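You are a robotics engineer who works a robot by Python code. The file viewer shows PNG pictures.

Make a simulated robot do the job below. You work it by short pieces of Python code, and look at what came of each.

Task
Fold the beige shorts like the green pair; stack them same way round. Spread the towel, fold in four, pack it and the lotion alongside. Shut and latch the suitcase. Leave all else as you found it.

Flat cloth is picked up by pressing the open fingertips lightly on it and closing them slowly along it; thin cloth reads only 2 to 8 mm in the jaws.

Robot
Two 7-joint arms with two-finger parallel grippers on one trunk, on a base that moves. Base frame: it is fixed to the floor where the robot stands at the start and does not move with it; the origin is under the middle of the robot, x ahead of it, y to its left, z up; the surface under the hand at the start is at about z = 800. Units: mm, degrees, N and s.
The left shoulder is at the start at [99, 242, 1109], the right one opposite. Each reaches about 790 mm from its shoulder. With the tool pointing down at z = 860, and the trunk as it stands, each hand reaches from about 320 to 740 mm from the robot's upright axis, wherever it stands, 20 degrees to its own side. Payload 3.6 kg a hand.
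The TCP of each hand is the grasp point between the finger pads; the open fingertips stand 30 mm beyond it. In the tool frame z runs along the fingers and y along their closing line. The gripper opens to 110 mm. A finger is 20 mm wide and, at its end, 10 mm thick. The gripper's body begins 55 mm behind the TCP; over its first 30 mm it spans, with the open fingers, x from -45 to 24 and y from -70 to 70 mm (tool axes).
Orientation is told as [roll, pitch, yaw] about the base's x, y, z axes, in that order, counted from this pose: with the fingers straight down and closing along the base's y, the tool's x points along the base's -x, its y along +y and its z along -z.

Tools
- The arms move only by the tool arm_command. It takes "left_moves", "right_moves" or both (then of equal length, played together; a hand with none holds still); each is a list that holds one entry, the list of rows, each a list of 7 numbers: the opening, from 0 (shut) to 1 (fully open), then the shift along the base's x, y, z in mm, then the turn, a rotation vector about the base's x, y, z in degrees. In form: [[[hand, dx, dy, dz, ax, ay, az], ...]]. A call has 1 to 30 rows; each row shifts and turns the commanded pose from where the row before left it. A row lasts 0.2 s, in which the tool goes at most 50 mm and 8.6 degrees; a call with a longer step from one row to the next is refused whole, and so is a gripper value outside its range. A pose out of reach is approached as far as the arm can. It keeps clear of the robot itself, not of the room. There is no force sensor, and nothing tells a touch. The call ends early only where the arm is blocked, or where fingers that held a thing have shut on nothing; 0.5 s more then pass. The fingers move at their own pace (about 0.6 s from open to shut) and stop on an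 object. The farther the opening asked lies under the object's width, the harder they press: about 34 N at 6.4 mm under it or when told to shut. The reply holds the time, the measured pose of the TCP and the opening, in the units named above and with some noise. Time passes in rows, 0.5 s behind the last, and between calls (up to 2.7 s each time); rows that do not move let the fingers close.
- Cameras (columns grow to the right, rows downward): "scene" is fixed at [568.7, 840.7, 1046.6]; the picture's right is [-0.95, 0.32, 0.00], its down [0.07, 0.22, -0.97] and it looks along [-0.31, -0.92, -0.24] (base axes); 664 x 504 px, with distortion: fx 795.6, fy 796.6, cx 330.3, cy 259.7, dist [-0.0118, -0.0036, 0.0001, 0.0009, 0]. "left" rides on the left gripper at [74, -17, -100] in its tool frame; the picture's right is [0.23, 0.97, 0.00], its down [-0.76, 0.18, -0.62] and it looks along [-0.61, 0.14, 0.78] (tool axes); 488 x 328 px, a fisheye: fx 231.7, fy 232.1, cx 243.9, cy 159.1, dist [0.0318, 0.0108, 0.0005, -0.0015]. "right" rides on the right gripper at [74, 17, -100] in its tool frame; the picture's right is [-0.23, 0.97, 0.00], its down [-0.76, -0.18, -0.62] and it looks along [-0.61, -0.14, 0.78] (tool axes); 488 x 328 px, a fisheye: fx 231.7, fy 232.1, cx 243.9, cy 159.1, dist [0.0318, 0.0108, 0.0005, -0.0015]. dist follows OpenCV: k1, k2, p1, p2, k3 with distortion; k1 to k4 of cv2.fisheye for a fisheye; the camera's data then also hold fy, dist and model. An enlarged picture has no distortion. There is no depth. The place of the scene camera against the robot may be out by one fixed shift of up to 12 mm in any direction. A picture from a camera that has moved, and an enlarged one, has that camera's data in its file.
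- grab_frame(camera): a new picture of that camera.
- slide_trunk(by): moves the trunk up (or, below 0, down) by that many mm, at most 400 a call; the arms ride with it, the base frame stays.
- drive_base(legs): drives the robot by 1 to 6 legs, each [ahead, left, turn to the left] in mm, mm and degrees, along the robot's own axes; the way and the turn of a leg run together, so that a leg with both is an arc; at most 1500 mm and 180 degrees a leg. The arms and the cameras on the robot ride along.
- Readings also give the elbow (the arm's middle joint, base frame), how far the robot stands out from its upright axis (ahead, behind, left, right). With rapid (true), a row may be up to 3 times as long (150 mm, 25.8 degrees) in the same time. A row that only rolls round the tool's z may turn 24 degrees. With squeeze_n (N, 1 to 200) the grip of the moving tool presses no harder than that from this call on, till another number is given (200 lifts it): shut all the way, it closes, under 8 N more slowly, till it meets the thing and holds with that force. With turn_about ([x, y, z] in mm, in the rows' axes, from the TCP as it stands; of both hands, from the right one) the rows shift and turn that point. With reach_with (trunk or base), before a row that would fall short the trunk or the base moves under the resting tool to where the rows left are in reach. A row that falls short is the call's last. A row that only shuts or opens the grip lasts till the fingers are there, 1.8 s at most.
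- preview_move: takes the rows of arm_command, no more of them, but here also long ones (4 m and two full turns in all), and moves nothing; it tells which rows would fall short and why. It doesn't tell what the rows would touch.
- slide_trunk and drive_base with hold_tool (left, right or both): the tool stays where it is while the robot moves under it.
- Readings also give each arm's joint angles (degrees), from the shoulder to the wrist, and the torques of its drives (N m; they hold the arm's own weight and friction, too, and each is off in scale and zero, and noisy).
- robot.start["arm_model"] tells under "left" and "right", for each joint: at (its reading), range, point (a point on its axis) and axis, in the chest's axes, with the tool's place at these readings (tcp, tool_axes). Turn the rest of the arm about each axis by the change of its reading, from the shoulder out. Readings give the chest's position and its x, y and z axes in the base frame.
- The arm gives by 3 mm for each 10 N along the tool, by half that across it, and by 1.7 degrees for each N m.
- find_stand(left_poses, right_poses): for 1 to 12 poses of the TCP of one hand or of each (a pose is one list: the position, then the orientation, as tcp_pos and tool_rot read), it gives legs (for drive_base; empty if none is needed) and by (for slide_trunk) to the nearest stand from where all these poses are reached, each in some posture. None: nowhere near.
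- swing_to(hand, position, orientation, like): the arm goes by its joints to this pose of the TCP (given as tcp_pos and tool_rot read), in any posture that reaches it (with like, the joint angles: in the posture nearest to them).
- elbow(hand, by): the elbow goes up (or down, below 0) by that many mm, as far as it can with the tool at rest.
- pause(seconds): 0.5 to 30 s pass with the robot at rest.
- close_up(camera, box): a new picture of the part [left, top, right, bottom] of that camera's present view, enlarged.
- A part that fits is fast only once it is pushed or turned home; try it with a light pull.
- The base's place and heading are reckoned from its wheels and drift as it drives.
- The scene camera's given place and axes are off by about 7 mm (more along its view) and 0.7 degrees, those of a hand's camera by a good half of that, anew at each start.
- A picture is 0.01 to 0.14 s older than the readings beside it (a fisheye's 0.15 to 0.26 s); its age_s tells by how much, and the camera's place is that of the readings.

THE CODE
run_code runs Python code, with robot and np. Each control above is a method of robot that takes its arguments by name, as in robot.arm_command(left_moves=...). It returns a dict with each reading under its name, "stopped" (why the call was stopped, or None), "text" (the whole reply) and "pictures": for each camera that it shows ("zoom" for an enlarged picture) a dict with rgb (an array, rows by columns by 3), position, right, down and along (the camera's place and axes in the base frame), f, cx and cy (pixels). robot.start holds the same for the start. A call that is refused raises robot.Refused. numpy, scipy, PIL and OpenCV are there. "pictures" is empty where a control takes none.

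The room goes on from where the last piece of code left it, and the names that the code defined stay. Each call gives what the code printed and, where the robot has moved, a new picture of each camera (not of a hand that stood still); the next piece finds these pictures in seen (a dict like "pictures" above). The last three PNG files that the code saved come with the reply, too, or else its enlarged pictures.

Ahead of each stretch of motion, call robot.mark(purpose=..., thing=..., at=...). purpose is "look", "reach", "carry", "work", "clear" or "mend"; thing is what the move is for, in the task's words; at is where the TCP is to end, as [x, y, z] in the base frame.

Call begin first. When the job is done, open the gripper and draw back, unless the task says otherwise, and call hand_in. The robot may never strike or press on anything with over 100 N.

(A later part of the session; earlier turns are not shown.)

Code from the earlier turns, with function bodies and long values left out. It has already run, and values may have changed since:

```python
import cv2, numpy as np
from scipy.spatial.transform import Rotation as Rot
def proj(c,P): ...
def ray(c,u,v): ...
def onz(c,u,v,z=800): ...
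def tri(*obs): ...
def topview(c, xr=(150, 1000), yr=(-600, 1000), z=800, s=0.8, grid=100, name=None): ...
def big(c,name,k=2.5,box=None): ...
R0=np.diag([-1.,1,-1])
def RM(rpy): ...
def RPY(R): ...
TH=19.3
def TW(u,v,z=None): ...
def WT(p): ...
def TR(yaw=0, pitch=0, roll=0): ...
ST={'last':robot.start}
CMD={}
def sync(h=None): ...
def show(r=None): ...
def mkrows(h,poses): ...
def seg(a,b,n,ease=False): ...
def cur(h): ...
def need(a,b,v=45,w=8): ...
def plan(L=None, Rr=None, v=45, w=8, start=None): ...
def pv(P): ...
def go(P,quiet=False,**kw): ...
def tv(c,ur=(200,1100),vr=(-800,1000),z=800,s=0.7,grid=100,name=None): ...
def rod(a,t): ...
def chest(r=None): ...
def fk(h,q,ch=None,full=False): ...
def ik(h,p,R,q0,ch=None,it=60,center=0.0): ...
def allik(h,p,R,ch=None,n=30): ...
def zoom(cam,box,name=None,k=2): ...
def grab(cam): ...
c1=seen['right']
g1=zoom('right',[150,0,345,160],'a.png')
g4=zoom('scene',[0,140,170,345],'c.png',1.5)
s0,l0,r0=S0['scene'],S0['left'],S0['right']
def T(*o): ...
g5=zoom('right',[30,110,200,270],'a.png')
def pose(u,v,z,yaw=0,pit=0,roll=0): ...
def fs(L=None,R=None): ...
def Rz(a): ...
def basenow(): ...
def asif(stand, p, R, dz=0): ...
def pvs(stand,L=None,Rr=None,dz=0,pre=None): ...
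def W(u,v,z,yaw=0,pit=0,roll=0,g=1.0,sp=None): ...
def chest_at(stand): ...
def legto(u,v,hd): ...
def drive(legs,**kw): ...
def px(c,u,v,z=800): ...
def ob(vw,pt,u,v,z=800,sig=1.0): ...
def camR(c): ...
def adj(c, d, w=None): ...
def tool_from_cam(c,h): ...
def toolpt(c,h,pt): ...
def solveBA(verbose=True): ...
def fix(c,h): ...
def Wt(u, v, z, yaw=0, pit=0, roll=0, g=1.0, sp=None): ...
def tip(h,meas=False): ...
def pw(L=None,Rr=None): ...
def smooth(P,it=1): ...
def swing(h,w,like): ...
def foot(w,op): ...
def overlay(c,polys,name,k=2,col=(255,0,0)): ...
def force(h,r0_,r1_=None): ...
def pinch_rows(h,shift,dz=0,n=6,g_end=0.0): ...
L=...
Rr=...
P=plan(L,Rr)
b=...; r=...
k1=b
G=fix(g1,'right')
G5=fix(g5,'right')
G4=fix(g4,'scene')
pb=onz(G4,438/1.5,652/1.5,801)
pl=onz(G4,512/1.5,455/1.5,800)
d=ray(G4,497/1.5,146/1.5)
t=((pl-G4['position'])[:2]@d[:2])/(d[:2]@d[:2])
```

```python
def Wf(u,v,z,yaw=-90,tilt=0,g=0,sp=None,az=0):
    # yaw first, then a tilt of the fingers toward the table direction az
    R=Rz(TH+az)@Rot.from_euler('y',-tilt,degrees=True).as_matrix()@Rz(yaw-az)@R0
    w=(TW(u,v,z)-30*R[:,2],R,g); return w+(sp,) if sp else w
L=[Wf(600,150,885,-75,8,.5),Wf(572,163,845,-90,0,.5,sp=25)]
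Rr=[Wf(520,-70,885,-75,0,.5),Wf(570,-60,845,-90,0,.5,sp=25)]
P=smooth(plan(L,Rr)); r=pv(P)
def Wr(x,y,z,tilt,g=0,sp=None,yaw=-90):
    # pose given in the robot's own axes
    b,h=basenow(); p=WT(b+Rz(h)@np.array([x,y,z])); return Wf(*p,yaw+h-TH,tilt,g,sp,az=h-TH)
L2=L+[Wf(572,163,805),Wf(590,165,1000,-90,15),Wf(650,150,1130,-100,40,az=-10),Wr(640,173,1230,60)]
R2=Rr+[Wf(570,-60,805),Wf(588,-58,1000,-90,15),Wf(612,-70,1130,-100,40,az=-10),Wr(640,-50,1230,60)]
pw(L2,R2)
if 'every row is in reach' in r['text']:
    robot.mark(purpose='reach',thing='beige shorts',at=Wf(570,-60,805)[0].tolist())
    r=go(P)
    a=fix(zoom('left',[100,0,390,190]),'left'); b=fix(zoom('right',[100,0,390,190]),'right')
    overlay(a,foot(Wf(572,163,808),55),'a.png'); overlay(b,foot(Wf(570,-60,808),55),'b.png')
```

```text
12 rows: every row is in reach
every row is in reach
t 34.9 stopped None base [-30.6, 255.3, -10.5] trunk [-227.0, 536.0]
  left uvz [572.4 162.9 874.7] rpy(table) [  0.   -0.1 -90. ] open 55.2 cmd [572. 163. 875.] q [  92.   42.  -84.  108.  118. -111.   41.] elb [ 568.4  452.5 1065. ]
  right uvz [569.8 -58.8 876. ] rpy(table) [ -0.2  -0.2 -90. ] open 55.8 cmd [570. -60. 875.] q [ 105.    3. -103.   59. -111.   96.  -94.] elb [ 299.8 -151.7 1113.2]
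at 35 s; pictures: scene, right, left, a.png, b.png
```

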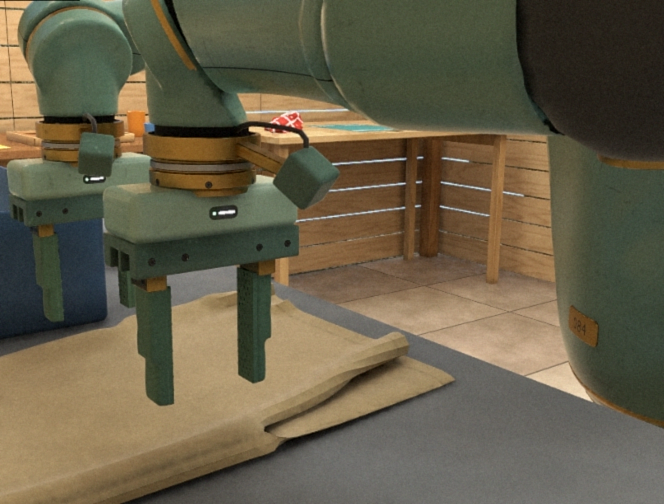

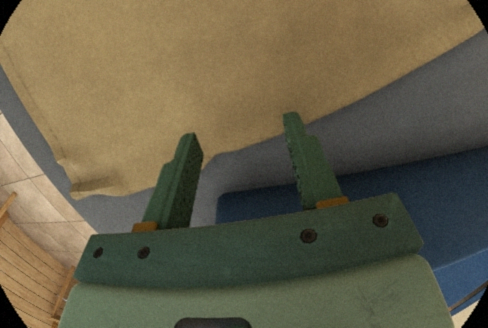

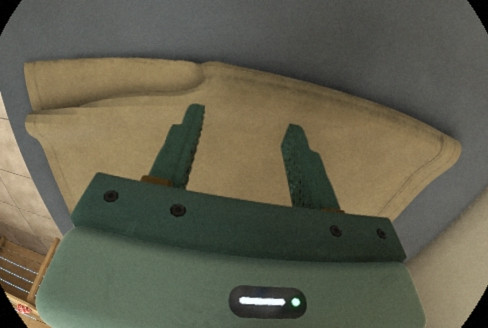

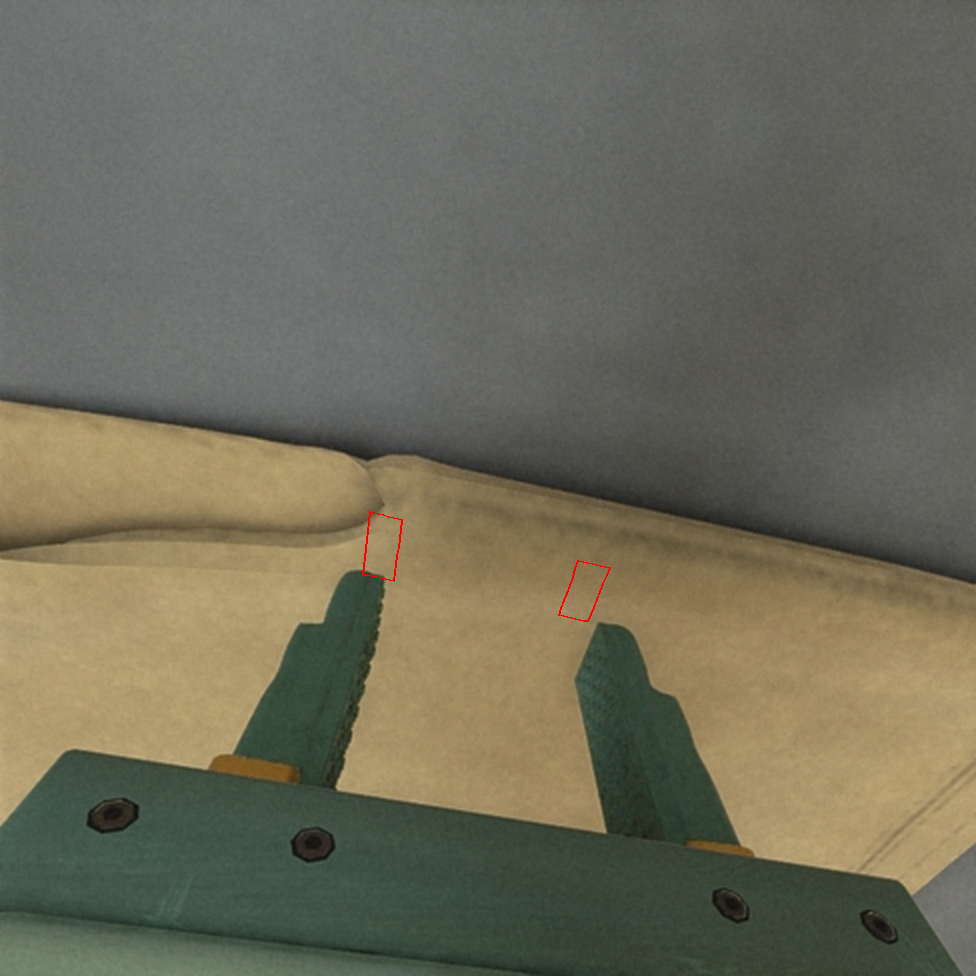

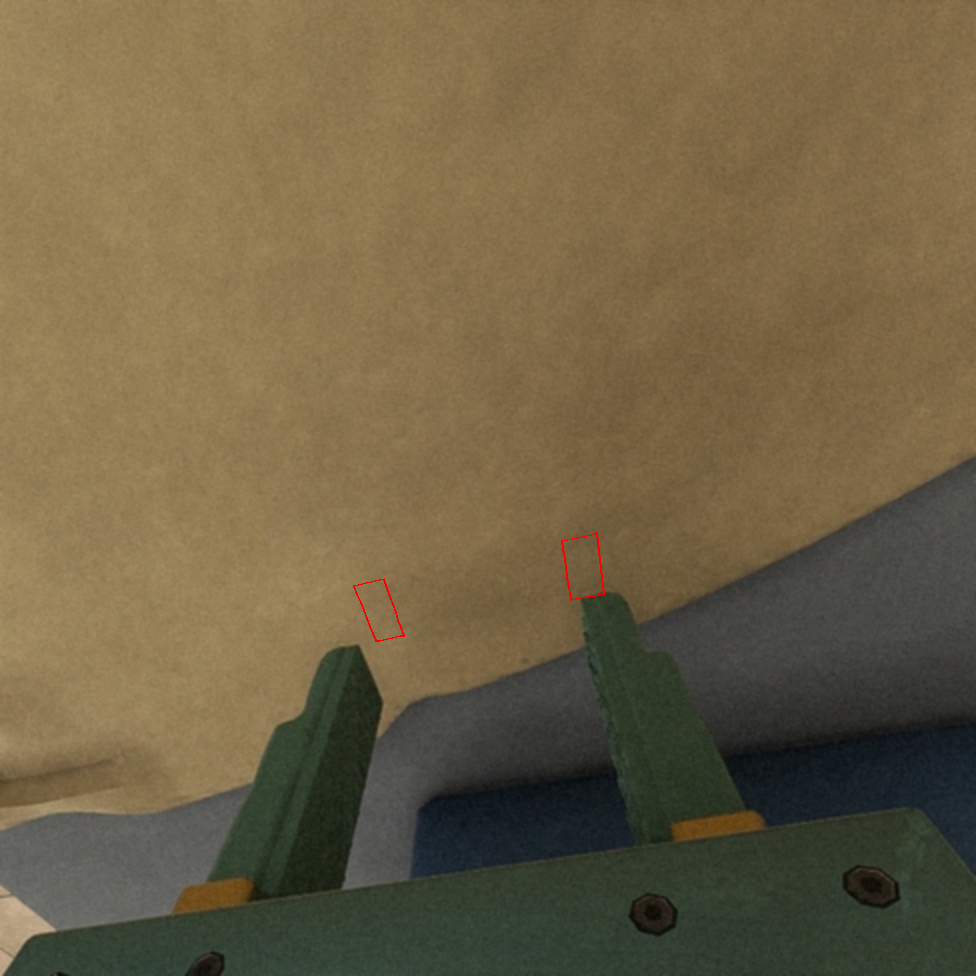

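```python
free=ST['last']
L=[Wf(572,165,814,g=.5,sp=16),Wf(572,165,802,g=.5,sp=6)]
Rr=[Wf(570,-62,814,g=.5,sp=16),Wf(570,-62,803,g=.5,sp=6)]
r=go(plan(L,Rr))
for h in ('left','right'): print(h,'tip',tip(h,True),'cmd',tip(h),'F',force(h,free))
robot.mark(purpose='work',thing='beige shorts',at=CMD['right']['p'].tolist())
r=go({'left':pinch_rows('left',0,0,7),'right':pinch_rows('right',0,0,7)})
for h in ('left','right'): print(h,'tip',tip(h,True),'cmd',tip(h),'F',force(h,free))
zoom('left',[150,40,340,190],'a.png'); zoom('right',[150,40,340,190],'b.png'); zoom('scene',[0,240,330,490],'c.png',1.5);
```

```text
t 36.4 stopped None base [-30.6, 255.3, -10.5] trunk [-227.0, 536.0]
  left uvz [572.1 164.5 834.7] rpy(table) [ -0.1  -0.2 -89.8] open 55.2 cmd [572. 165. 832.] q [  86.   41.  -84.  106.  111. -107.   38.] elb [ 564.7  453.9 1040.1]
  right uvz [570.4 -60.7 838.5] rpy(table) [  0.4   0.2 -90. ] open 54.3 cmd [570. -62. 833.] q [ 100.    3. -104.   57. -112.   92.  -93.] elb [ 300.6 -149.7 1089.2]
left tip [572.1 164.3 804.7] cmd [572. 165. 802.] F (array([ 1.4, -1.9,  3.6]), [-1.35, 0.14, -2.69, 0.25, 0.08, -0.05, 0.0])
right tip [570.6 -60.6 808.5] cmd [570. -62. 803.] F (array([-0.2, -0.1, 11.1]), [-5.3, -0.41, -3.28, 0.18, 0.04, 0.14, -0.06])
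STOPPED t: 39.5
left_tcp_pos: [485.3, 344.2, 835.0]
left_tool_rot: [-0.1, 0.1, -70.6]
left_opening: 15.0
left_joint angles: [86.7, 41.2, -84.7, 106.1, 111.1, -107.0, 38.4]
left_joint torques: [8.22, 1.18, 7.67, 1.0, 0.29, 0.13, 0.06]
left_elbow: [383.0, 614.1, 1041.1]
right_tcp_pos: [558.8, 131.5, 839.3]
right_tool_rot: [0.1, 0.0, -70.8]
right_opening: 16.5
right_joint angles: [100.6, 2.6, -103.6, 56.5, -111.7, 92.2, -93.4]
right_joint torques: [18.9, -0.49, 4.93, 0.37, 0.05, -0.26, -0.05]
right_elbow: [333.0, -40.0, 1089.9]
left joints allow a turn about the tool's z of: [220.0, -140.0]
right joints allow a turn about the tool's z of: [280.0, -80.0]
trunk travel left (down, up): [-227.0, 536.0]
robot x, y, heading: [-30.6, 255.3, -10.5]
stands out: [660.0, 320.0, 490.0, 300.0]
chest position: [47.2, 243.2, 1113.4]
chest axes: [[0.9595, -0.1745, -0.2213], [0.179, 0.9839, 0.0], [0.2177, -0.0396, 0.9752]]
stopped in row 6 (left hand): the held thing left the tool; the commanded pose is now the measured one
t 39.5 stopped stopped in row 6 (left hand): the held thing left the tool; the commanded pose is now the measured one base [-30.6, 255.3, -10.5] trunk [-227.0, 536.0]
  left uvz [571.8 164.5 835. ] rpy(table) [ -0.1   0.1 -89.9] open 15.0 cmd [571.8 164.5 835. ] q [  87.   41.  -85.  106.  111. -107.   38.] elb [ 564.4  453.  1041.1]
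  right uvz [570.9 -60.6 839.3] rpy(table) [  0.1   0.  -90.1] open 16.5 cmd [570.9 -60.6 839.3] q [ 101.    3. -104.   56. -112.   92.  -93.] elb [ 301.1 -147.8 1089.9]
left tip [571.7 164.5 805. ] cmd [571.7 164.5 805. ] F (array([ 1.2, -1.7,  0.6]), [-0.46, 0.24, -1.18, 0.5, -0.1, -0.03, -0.01])
right tip [570.9 -60.6 809.3] cmd [570.9 -60.6 809.3] F (array([-1.4, -0.8,  3.5]), [-1.27, -0.99, -1.03, -0.21, 0.06, 0.02, -0.04])
at 40 s; pictures: scene, right, left, a.png, b.png, c.png
```

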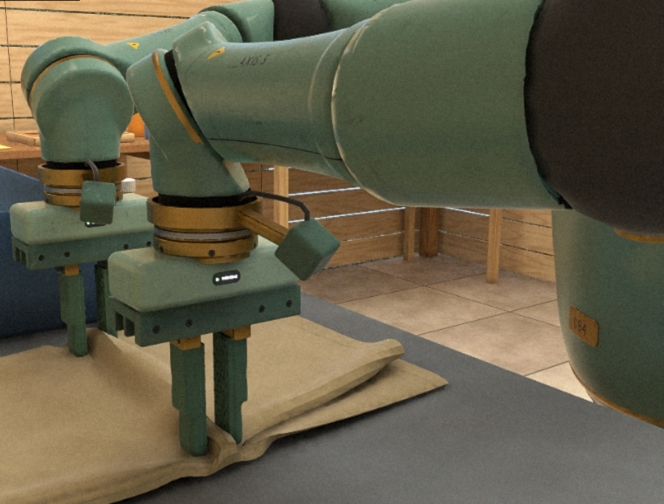

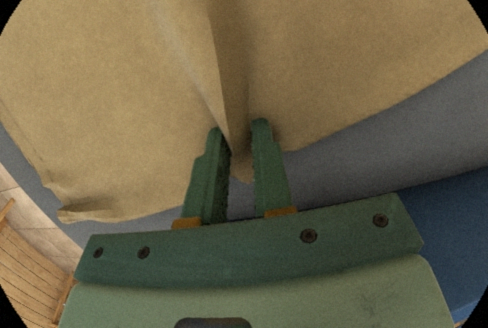

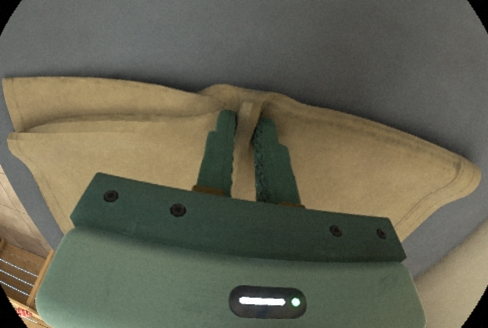

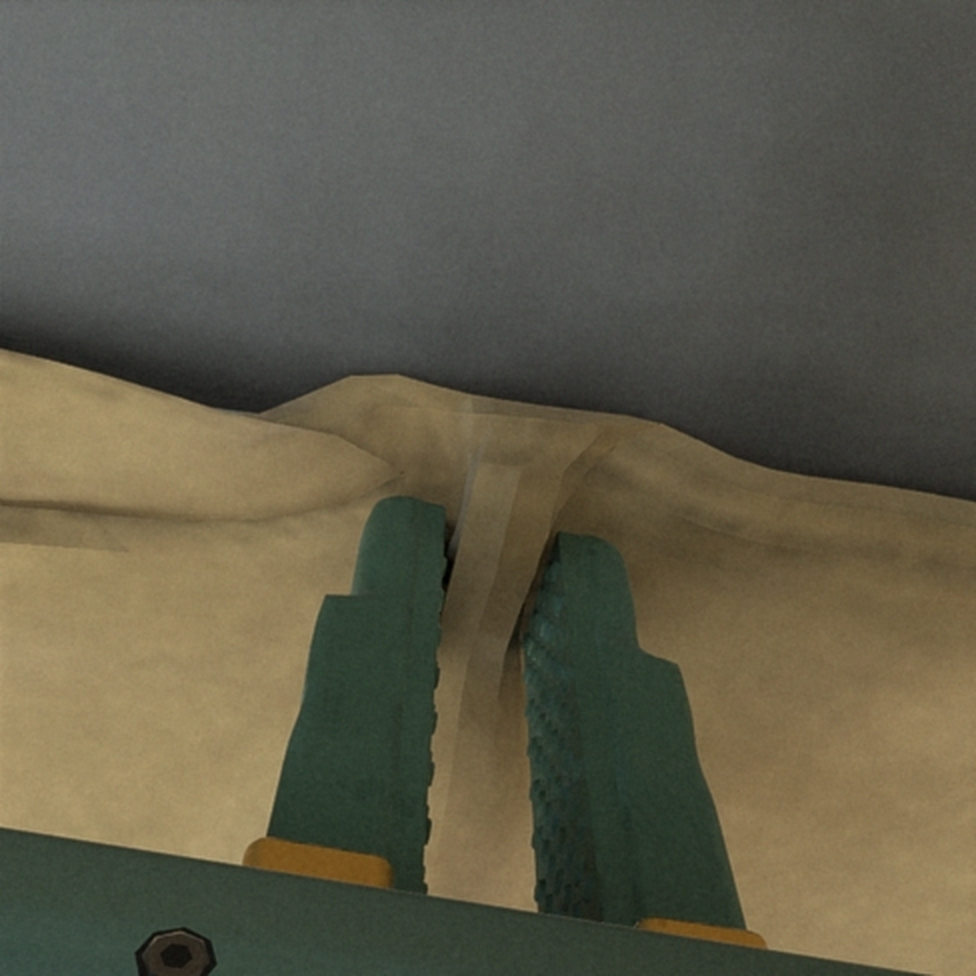

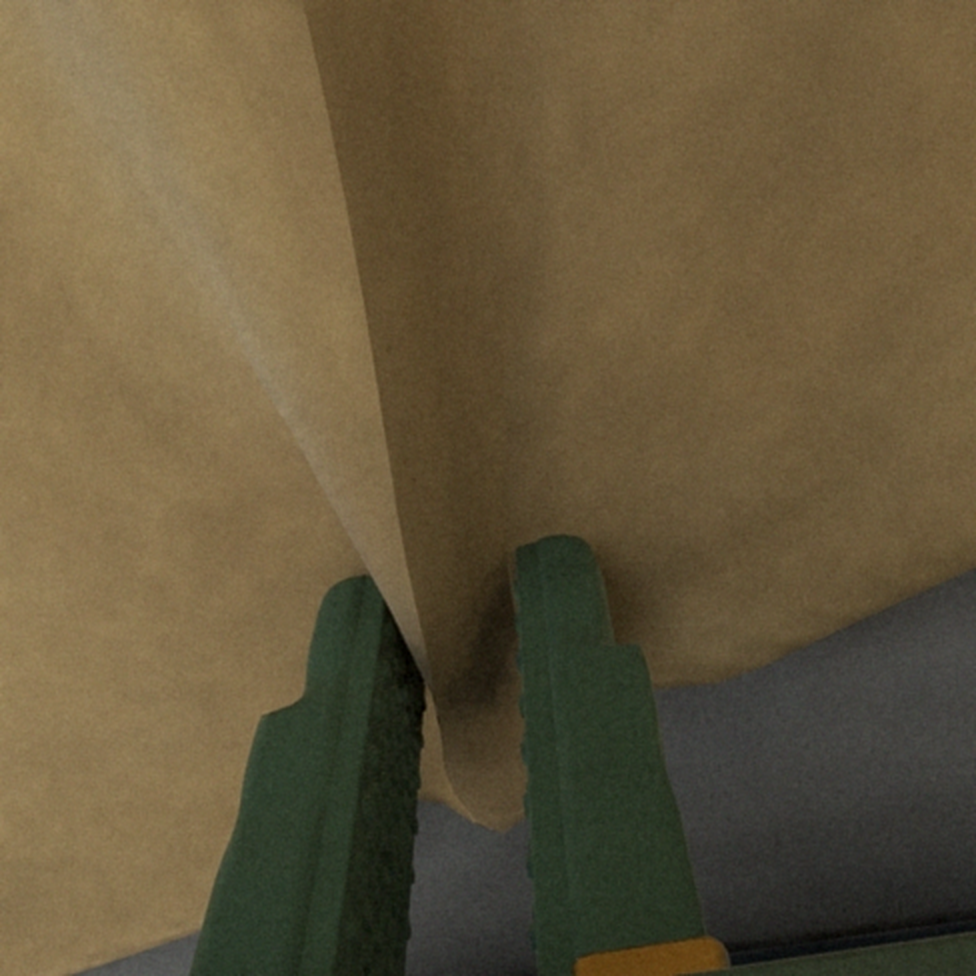

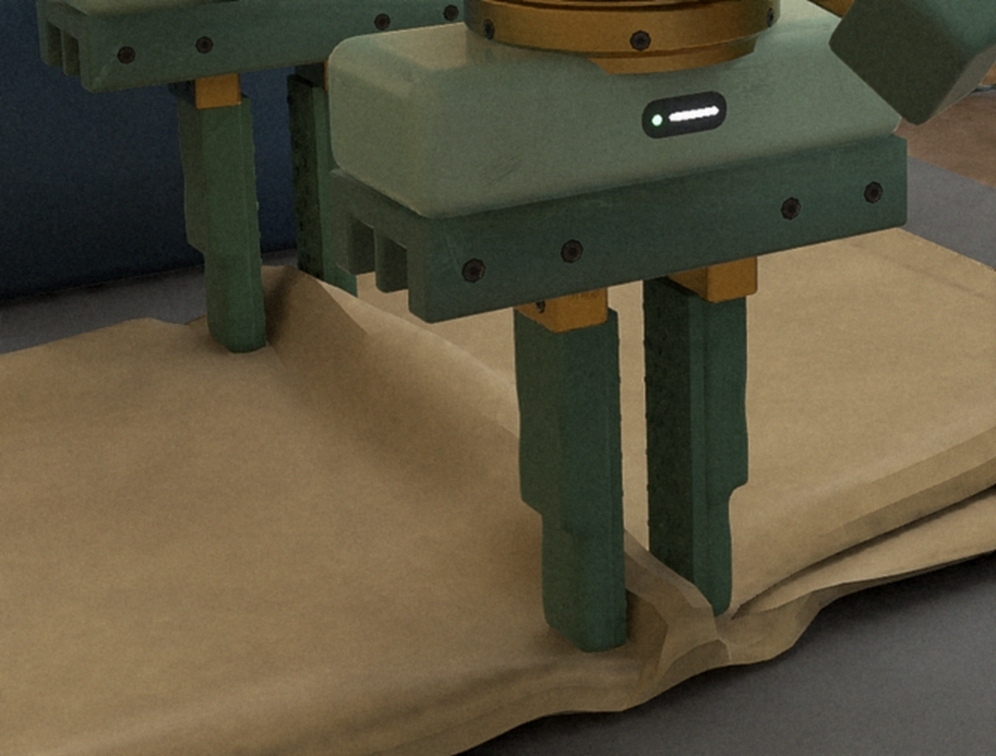

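```python
CMD['left']['g']=0.14; CMD['right']['g']=0.15
L=[Wf(572,165,802,g=0)]*3; Rr=[Wf(570.5,-61,804,g=0)]*3
r=go({'left':L,'right':Rr})
for h in ('left','right'): print(h,'tip',tip(h,True),'cmd',tip(h),'F',force(h,free))
zoom('left',[150,40,340,190],'a.png'); zoom('right',[150,40,340,190],'b.png');
```

```text
t 40.6 stopped None base [-30.6, 255.3, -10.5] trunk [-227.0, 536.0]
  left uvz [572.1 164.7 834.2] rpy(table) [  0.   -0.3 -89.8] open 4.8 cmd [572. 165. 832.] q [  86.   41.  -84.  106.  110. -106.   38.] elb [ 563.8  454.1 1040. ]
  right uvz [570.4 -60.9 838.7] rpy(table) [  0.6   0.  -90.2] open 3.6 cmd [570.5 -61.  834. ] q [ 100.    3. -104.   57. -112.   92.  -93.] elb [ 300.6 -148.6 1089. ]
left tip [572.1 164.5 804.2] cmd [572. 165. 802.] F (array([ 1.7, -4.6,  3.8]), [-1.96, 1.19, -3.37, 0.36, -0.06, -0.22, 0.02])
right tip [570.8 -60.9 808.7] cmd [570.5 -61.  804. ] F (array([-1.4,  0.8, 12.4]), [-5.51, 0.0, -3.59, -0.43, -0.15, 0.01, -0.07])
at 41 s; pictures: scene, right, left, a.png, b.png
```

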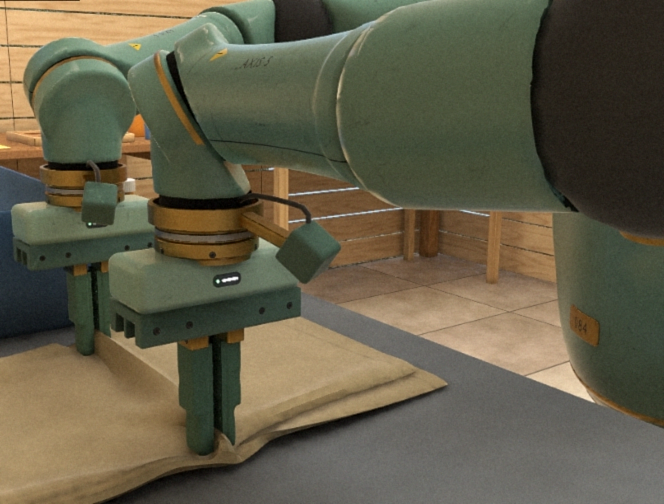

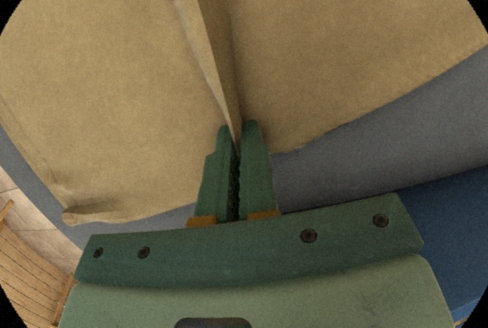

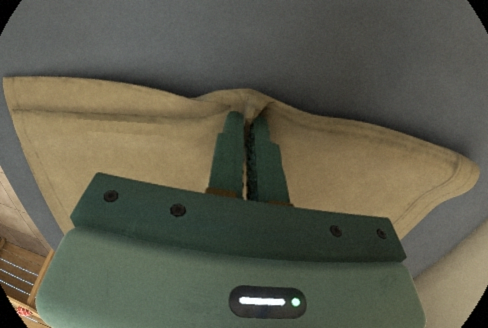

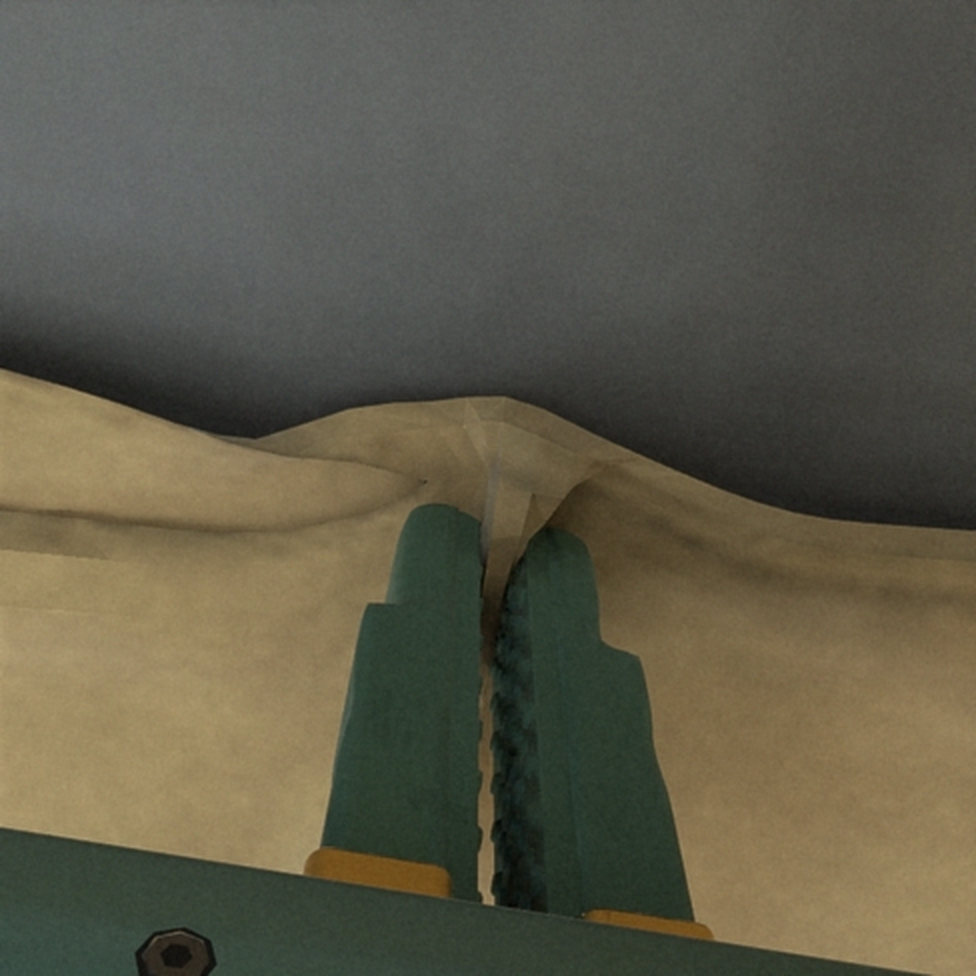

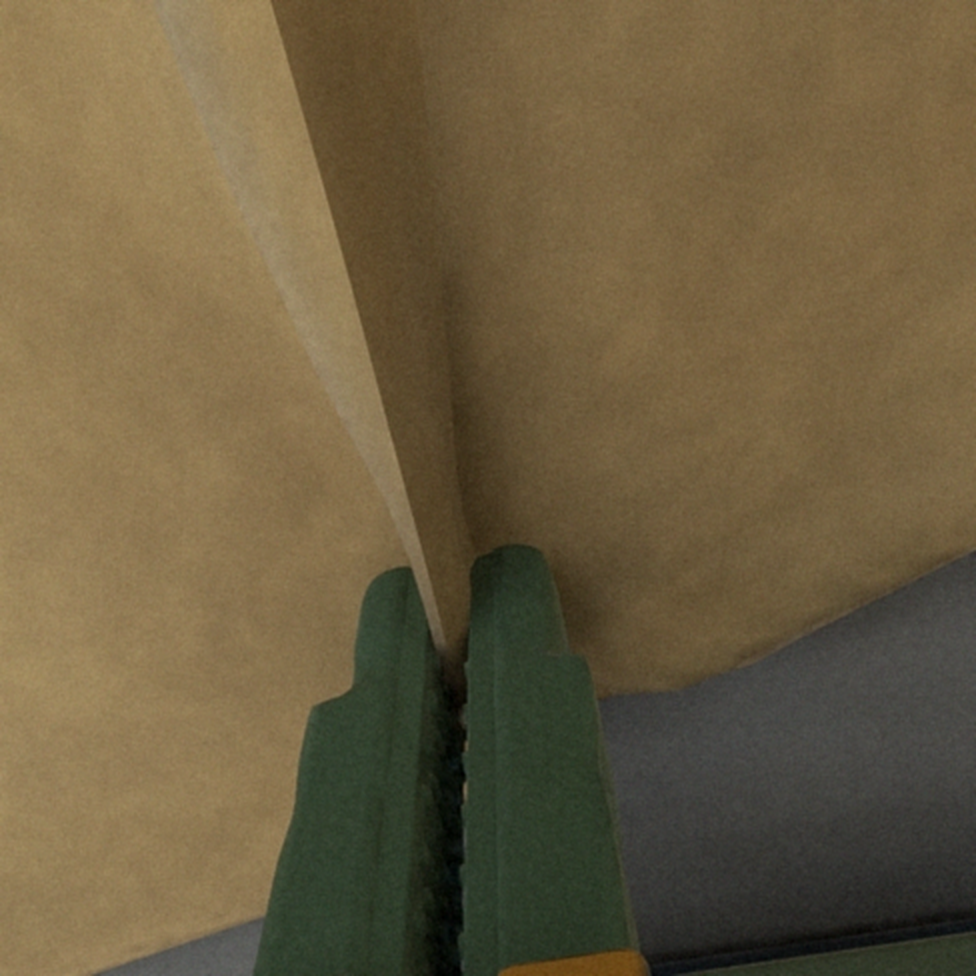

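```python
b=fix(zoom('right',[0,60,200,280],'a.png'),'right'); a=fix(zoom('left',[0,40,488,240]),'left')
tv(b,z=806,ur=(300,650),vr=(-200,250),s=2,grid=25,name='b.png')
tv(a,z=806,ur=(300,900),vr=(-100,250),s=1.6,grid=50,name='c.png')
```

```text
at 41 s; pictures: a.png, b.png, c.png
```

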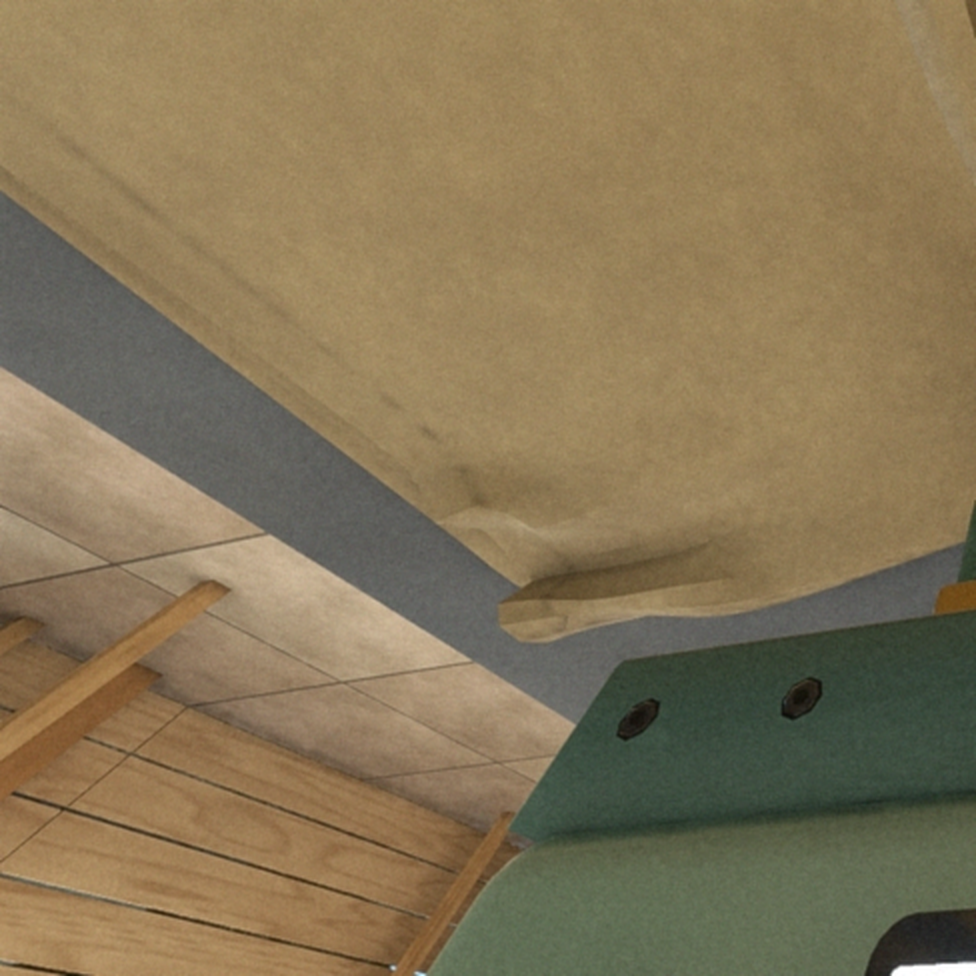

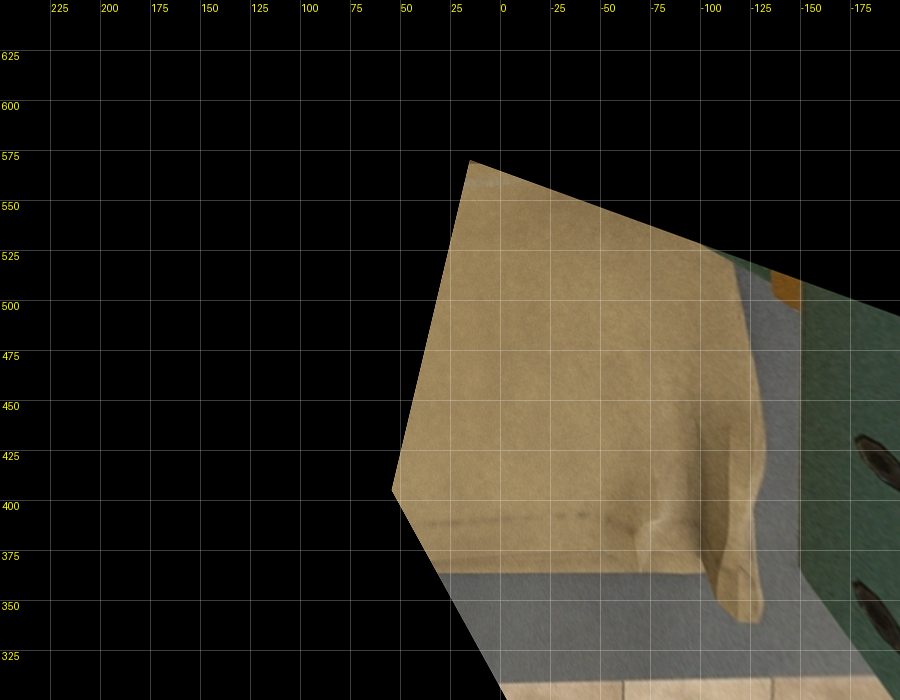

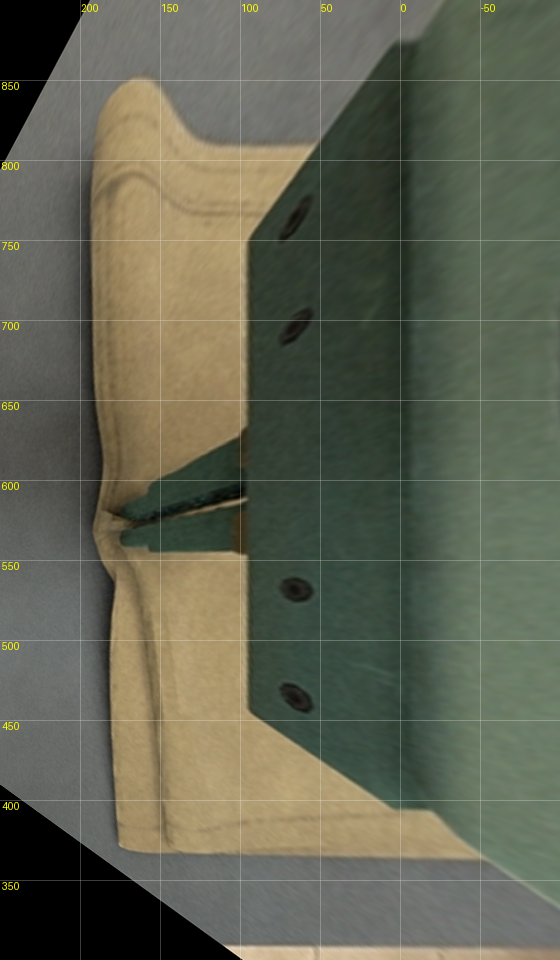

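```python
robot.mark(purpose='mend',thing='beige shorts',at=Wt(570,-64,805,0,0,6)[0].tolist())
Rr=[Wf(570.5,-61,812,g=.3),Wf(570,-58,842,-85,g=.5),Wf(569,-55,848,-62,g=.52),Wf(568,-55,848,-39,g=.52),Wf(568,-56,846,-16,g=.52),Wt(568,-60,840,-3,0,4,g=.52)]
P={'right':[Rr[0],Wf(570.3,-60,828,-90,g=.5)]+Rr[1:5]+[Wf(568,-58,843,-5,g=.52),Rr[5]]}
r=pv(P)
if 'every row is in reach' in r['text']:
    r=go(P)
    b=fix(zoom('right',[100,0,390,190]),'right')
    overlay(b,foot(Wt(568,-64,806,-3,0,6),57),'a.png')
    tv(b,z=808,ur=(450,700),vr=(-200,100),s=3,grid=20,name='b.png')
```

```text
8 rows: right hand would fall short: row 7, 8 (row 7: joint 7 at its end (1 is at the shoulder); short by 2.0 mm and 3.0 degrees; another posture of the arm reaches the last pose; with reach_with the robot looks for a place from which the rows are in reach)
at 41 s; pictures: scene
```

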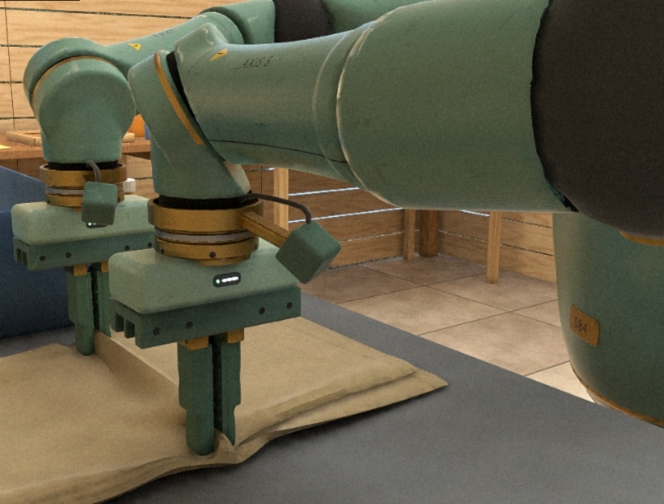

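```python
rows=[Wf(570.5,-61,812,g=.3),Wf(570,-59,830,-90,g=.5),Wf(568,-56,844,-94,g=.52)]+[Wf(568,-56,844,y,g=.52) for y in (-114,-134,-154,-174)]+[Wf(568,-60,838,-174,5,g=.52,az=90)]
P={'right':rows}; r=pv(P)
if 'every row is in reach' in r['text']:
    r=go(P)
    b=fix(zoom('right',[100,0,390,190]),'right')
    overlay(b,foot(Wf(568,-64,806,-174,6,az=90),57),'a.png')
    tv(b,z=808,ur=(450,700),vr=(-200,100),s=3,grid=20,name='b.png')
```

```text
8 rows: every row is in reach
t 43.2 stopped None base [-30.6, 255.3, -10.5] trunk [-227.0, 536.0]
  left uvz [572.4 164.6 834.2] rpy(table) [ -0.1  -0.2 -89.8] open 4.8 cmd [572. 165. 832.] q [  86.   41.  -84.  106.  111. -107.   38.] elb [ 563.8  454.1 1040. ]
  right uvz [568.4 -64.  866.5] rpy(table) [  -4.6    0.6 -174.2] open 57.0 cmd [568.  -62.6 867.9] q [ 100.    6.  -96.   58. -115.   98.  -14.] elb [ 292.7 -162.9 1088.9]
at 43 s; pictures: scene, right, a.png, b.png
```

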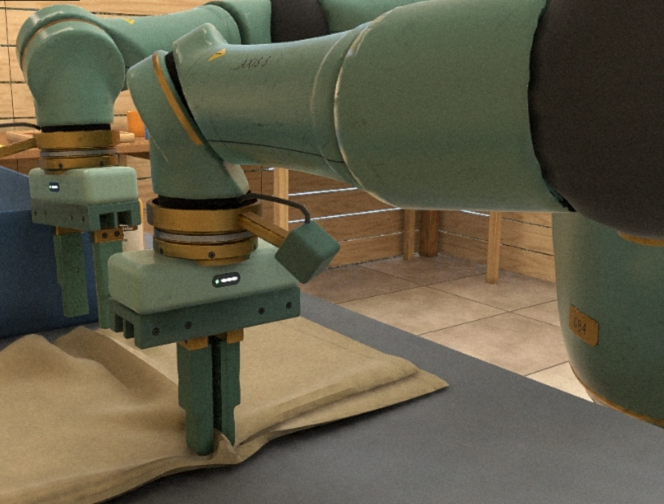

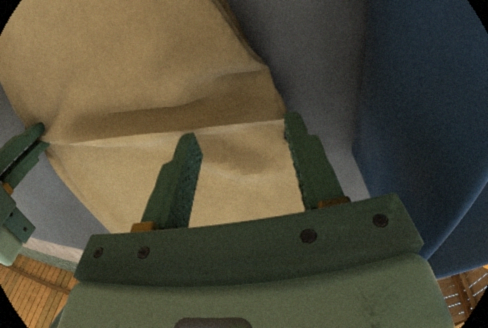

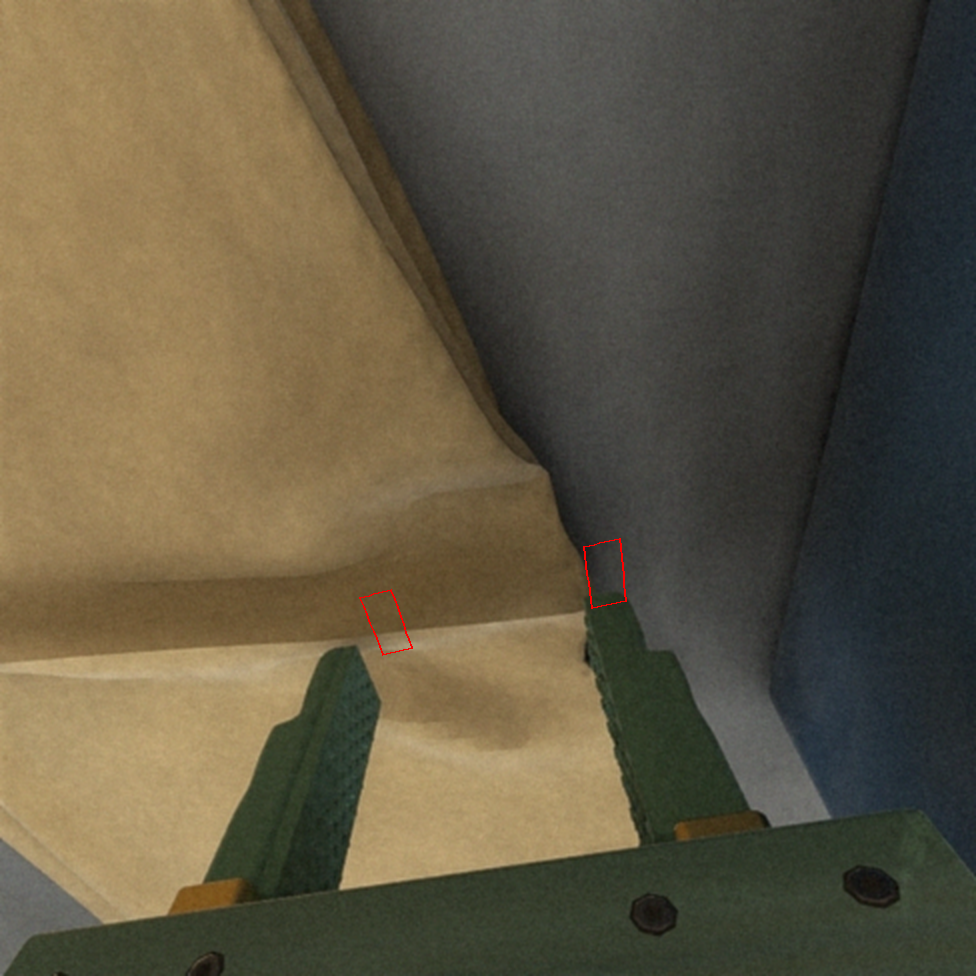

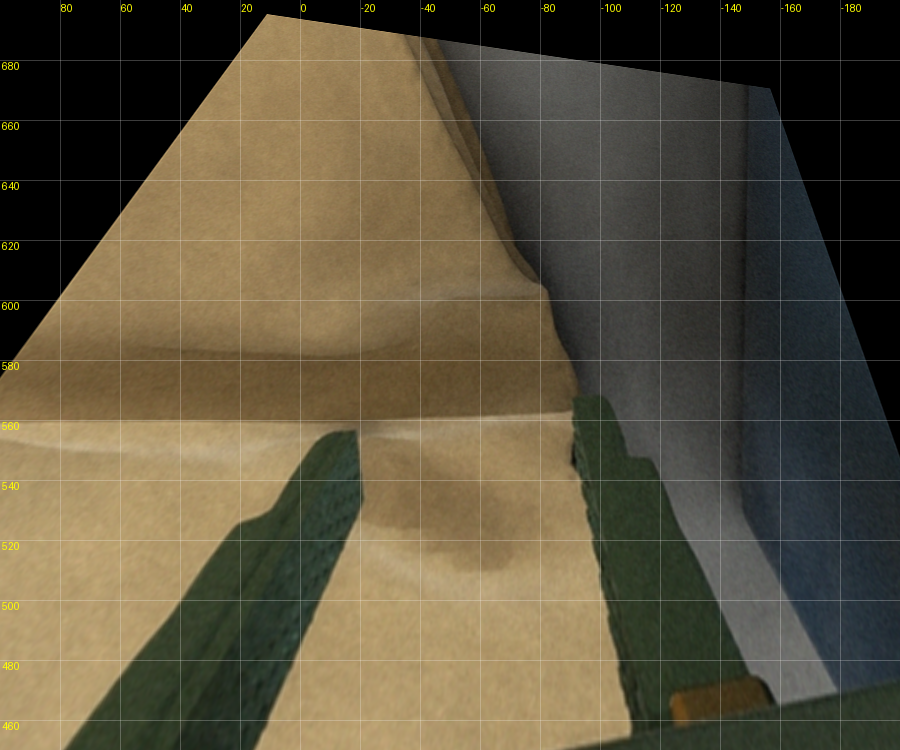

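```python
free=ST['last']
robot.mark(purpose='reach',thing='beige shorts',at=Wf(570,-63,802,-179,5,az=90)[0].tolist())
r=go(plan(None,[Wf(570,-63,816,-179,5,g=.585,az=90,sp=12),Wf(570,-63,802,-179,5,g=.585,az=90,sp=5)]))
h='right'; print(h,'tip',tip(h,True),'cmd',tip(h),'F',force(h,free))
b=fix(zoom('right',[140,30,360,190],'a.png'),'right')
```

```text
t 44.4 stopped None base [-30.6, 255.3, -10.5] trunk [-227.0, 536.0]
  left uvz [572.  164.8 834.4] rpy(table) [  0.1  -0.3 -89.8] open 4.8 cmd [572. 165. 832.] q [  86.   41.  -84.  106.  110. -106.   38.] elb [ 563.8  454.1 1040. ]
  right uvz [570.6 -66.7 837.5] rpy(table) [  -4.5    0.4 -178.9] open 63.9 cmd [570.  -65.6 831.9] q [  96.    5.  -96.   55. -116.   95.  -10.] elb [ 295.1 -156.2 1071.9]
right tip [570.8 -64.3 807.6] cmd [570. -63. 802.] F (array([-2.1, -0.6, 15.9]), [-7.66, -0.01, -3.49, -0.17, -0.01, -0.5, 0.08])
at 44 s; pictures: scene, right, a.png
```

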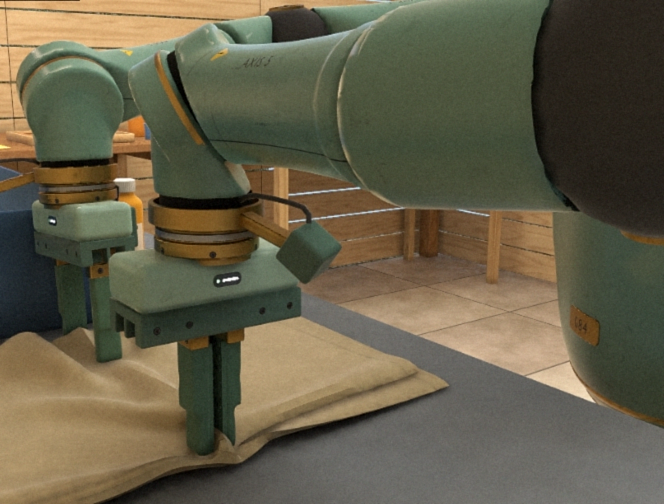

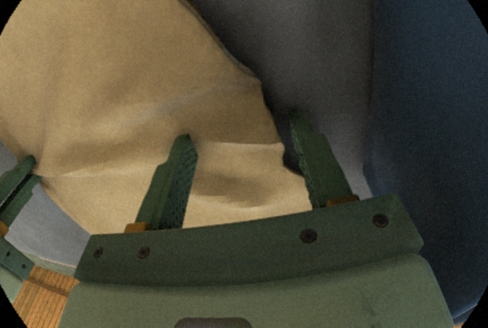

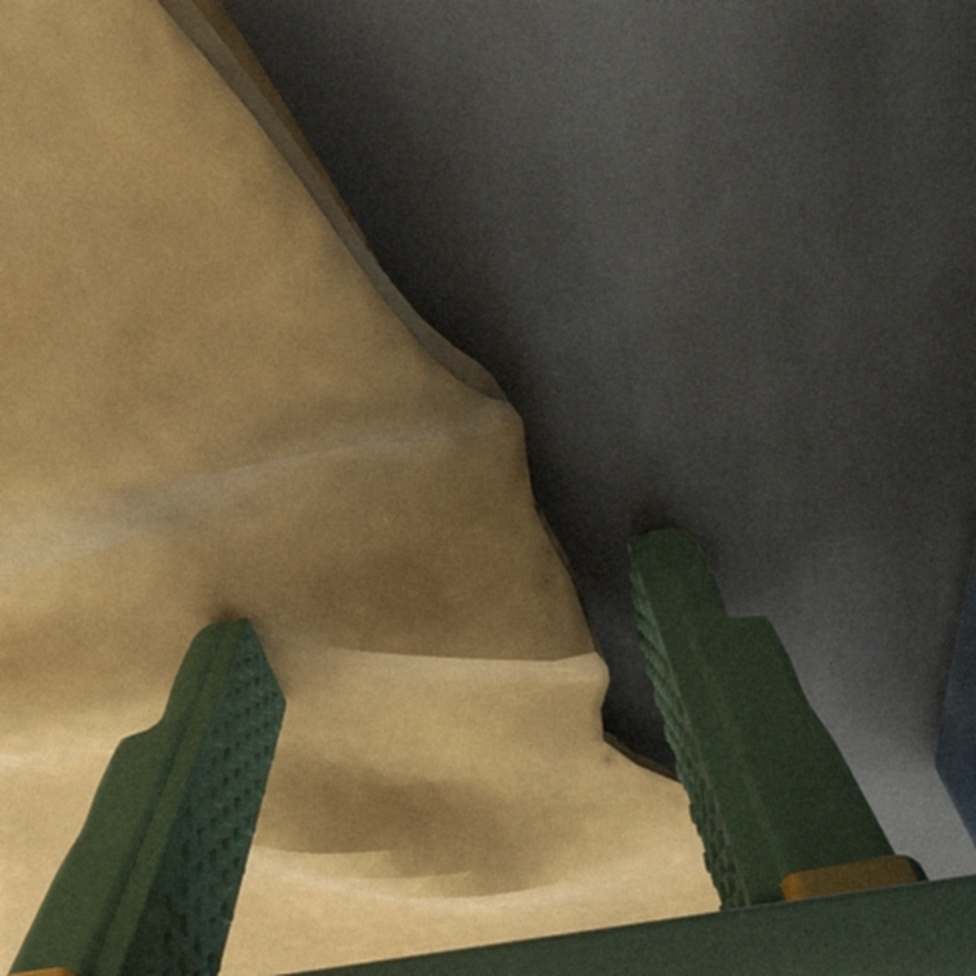

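```python
robot.mark(purpose='work',thing='beige shorts',at=Wf(570,-38,803,-179,5,az=90)[0].tolist())
r=go({'right':pinch_rows('right',-25,-1,6)})
h='right'; print(h,'tip',tip(h,True),'cmd',tip(h),'F',force(h,free))
b=fix(zoom('right',[140,30,360,190],'a.png'),'right'); zoom('scene',[0,280,200,430],'b.png',1.5)
```

```text
t 46.2 stopped None base [-30.6, 255.3, -10.5] trunk [-227.0, 536.0]
  left uvz [572.  164.6 834.3] rpy(table) [  0.1  -0.3 -89.8] open 4.8 cmd [572. 165. 832.] q [  86.   41.  -84.  106.  110. -106.   38.] elb [ 563.8  454.1 1040. ]
  right uvz [571.1 -43.4 837.9] rpy(table) [  -4.9    0.2 -179.2] open 8.4 cmd [569.6 -40.7 833.1] q [  96.    3.  -96.   56. -116.   95.   -6.] elb [ 299.  -147.4 1070.9]
right tip [571.1 -40.8 808. ] cmd [569.6 -38.1 803.2] F (array([ 0.7, -3.9, 15.2]), [-8.18, -1.83, -3.56, 1.43, 0.32, 0.14, 0.03])
at 46 s; pictures: scene, right, a.png, b.png
```

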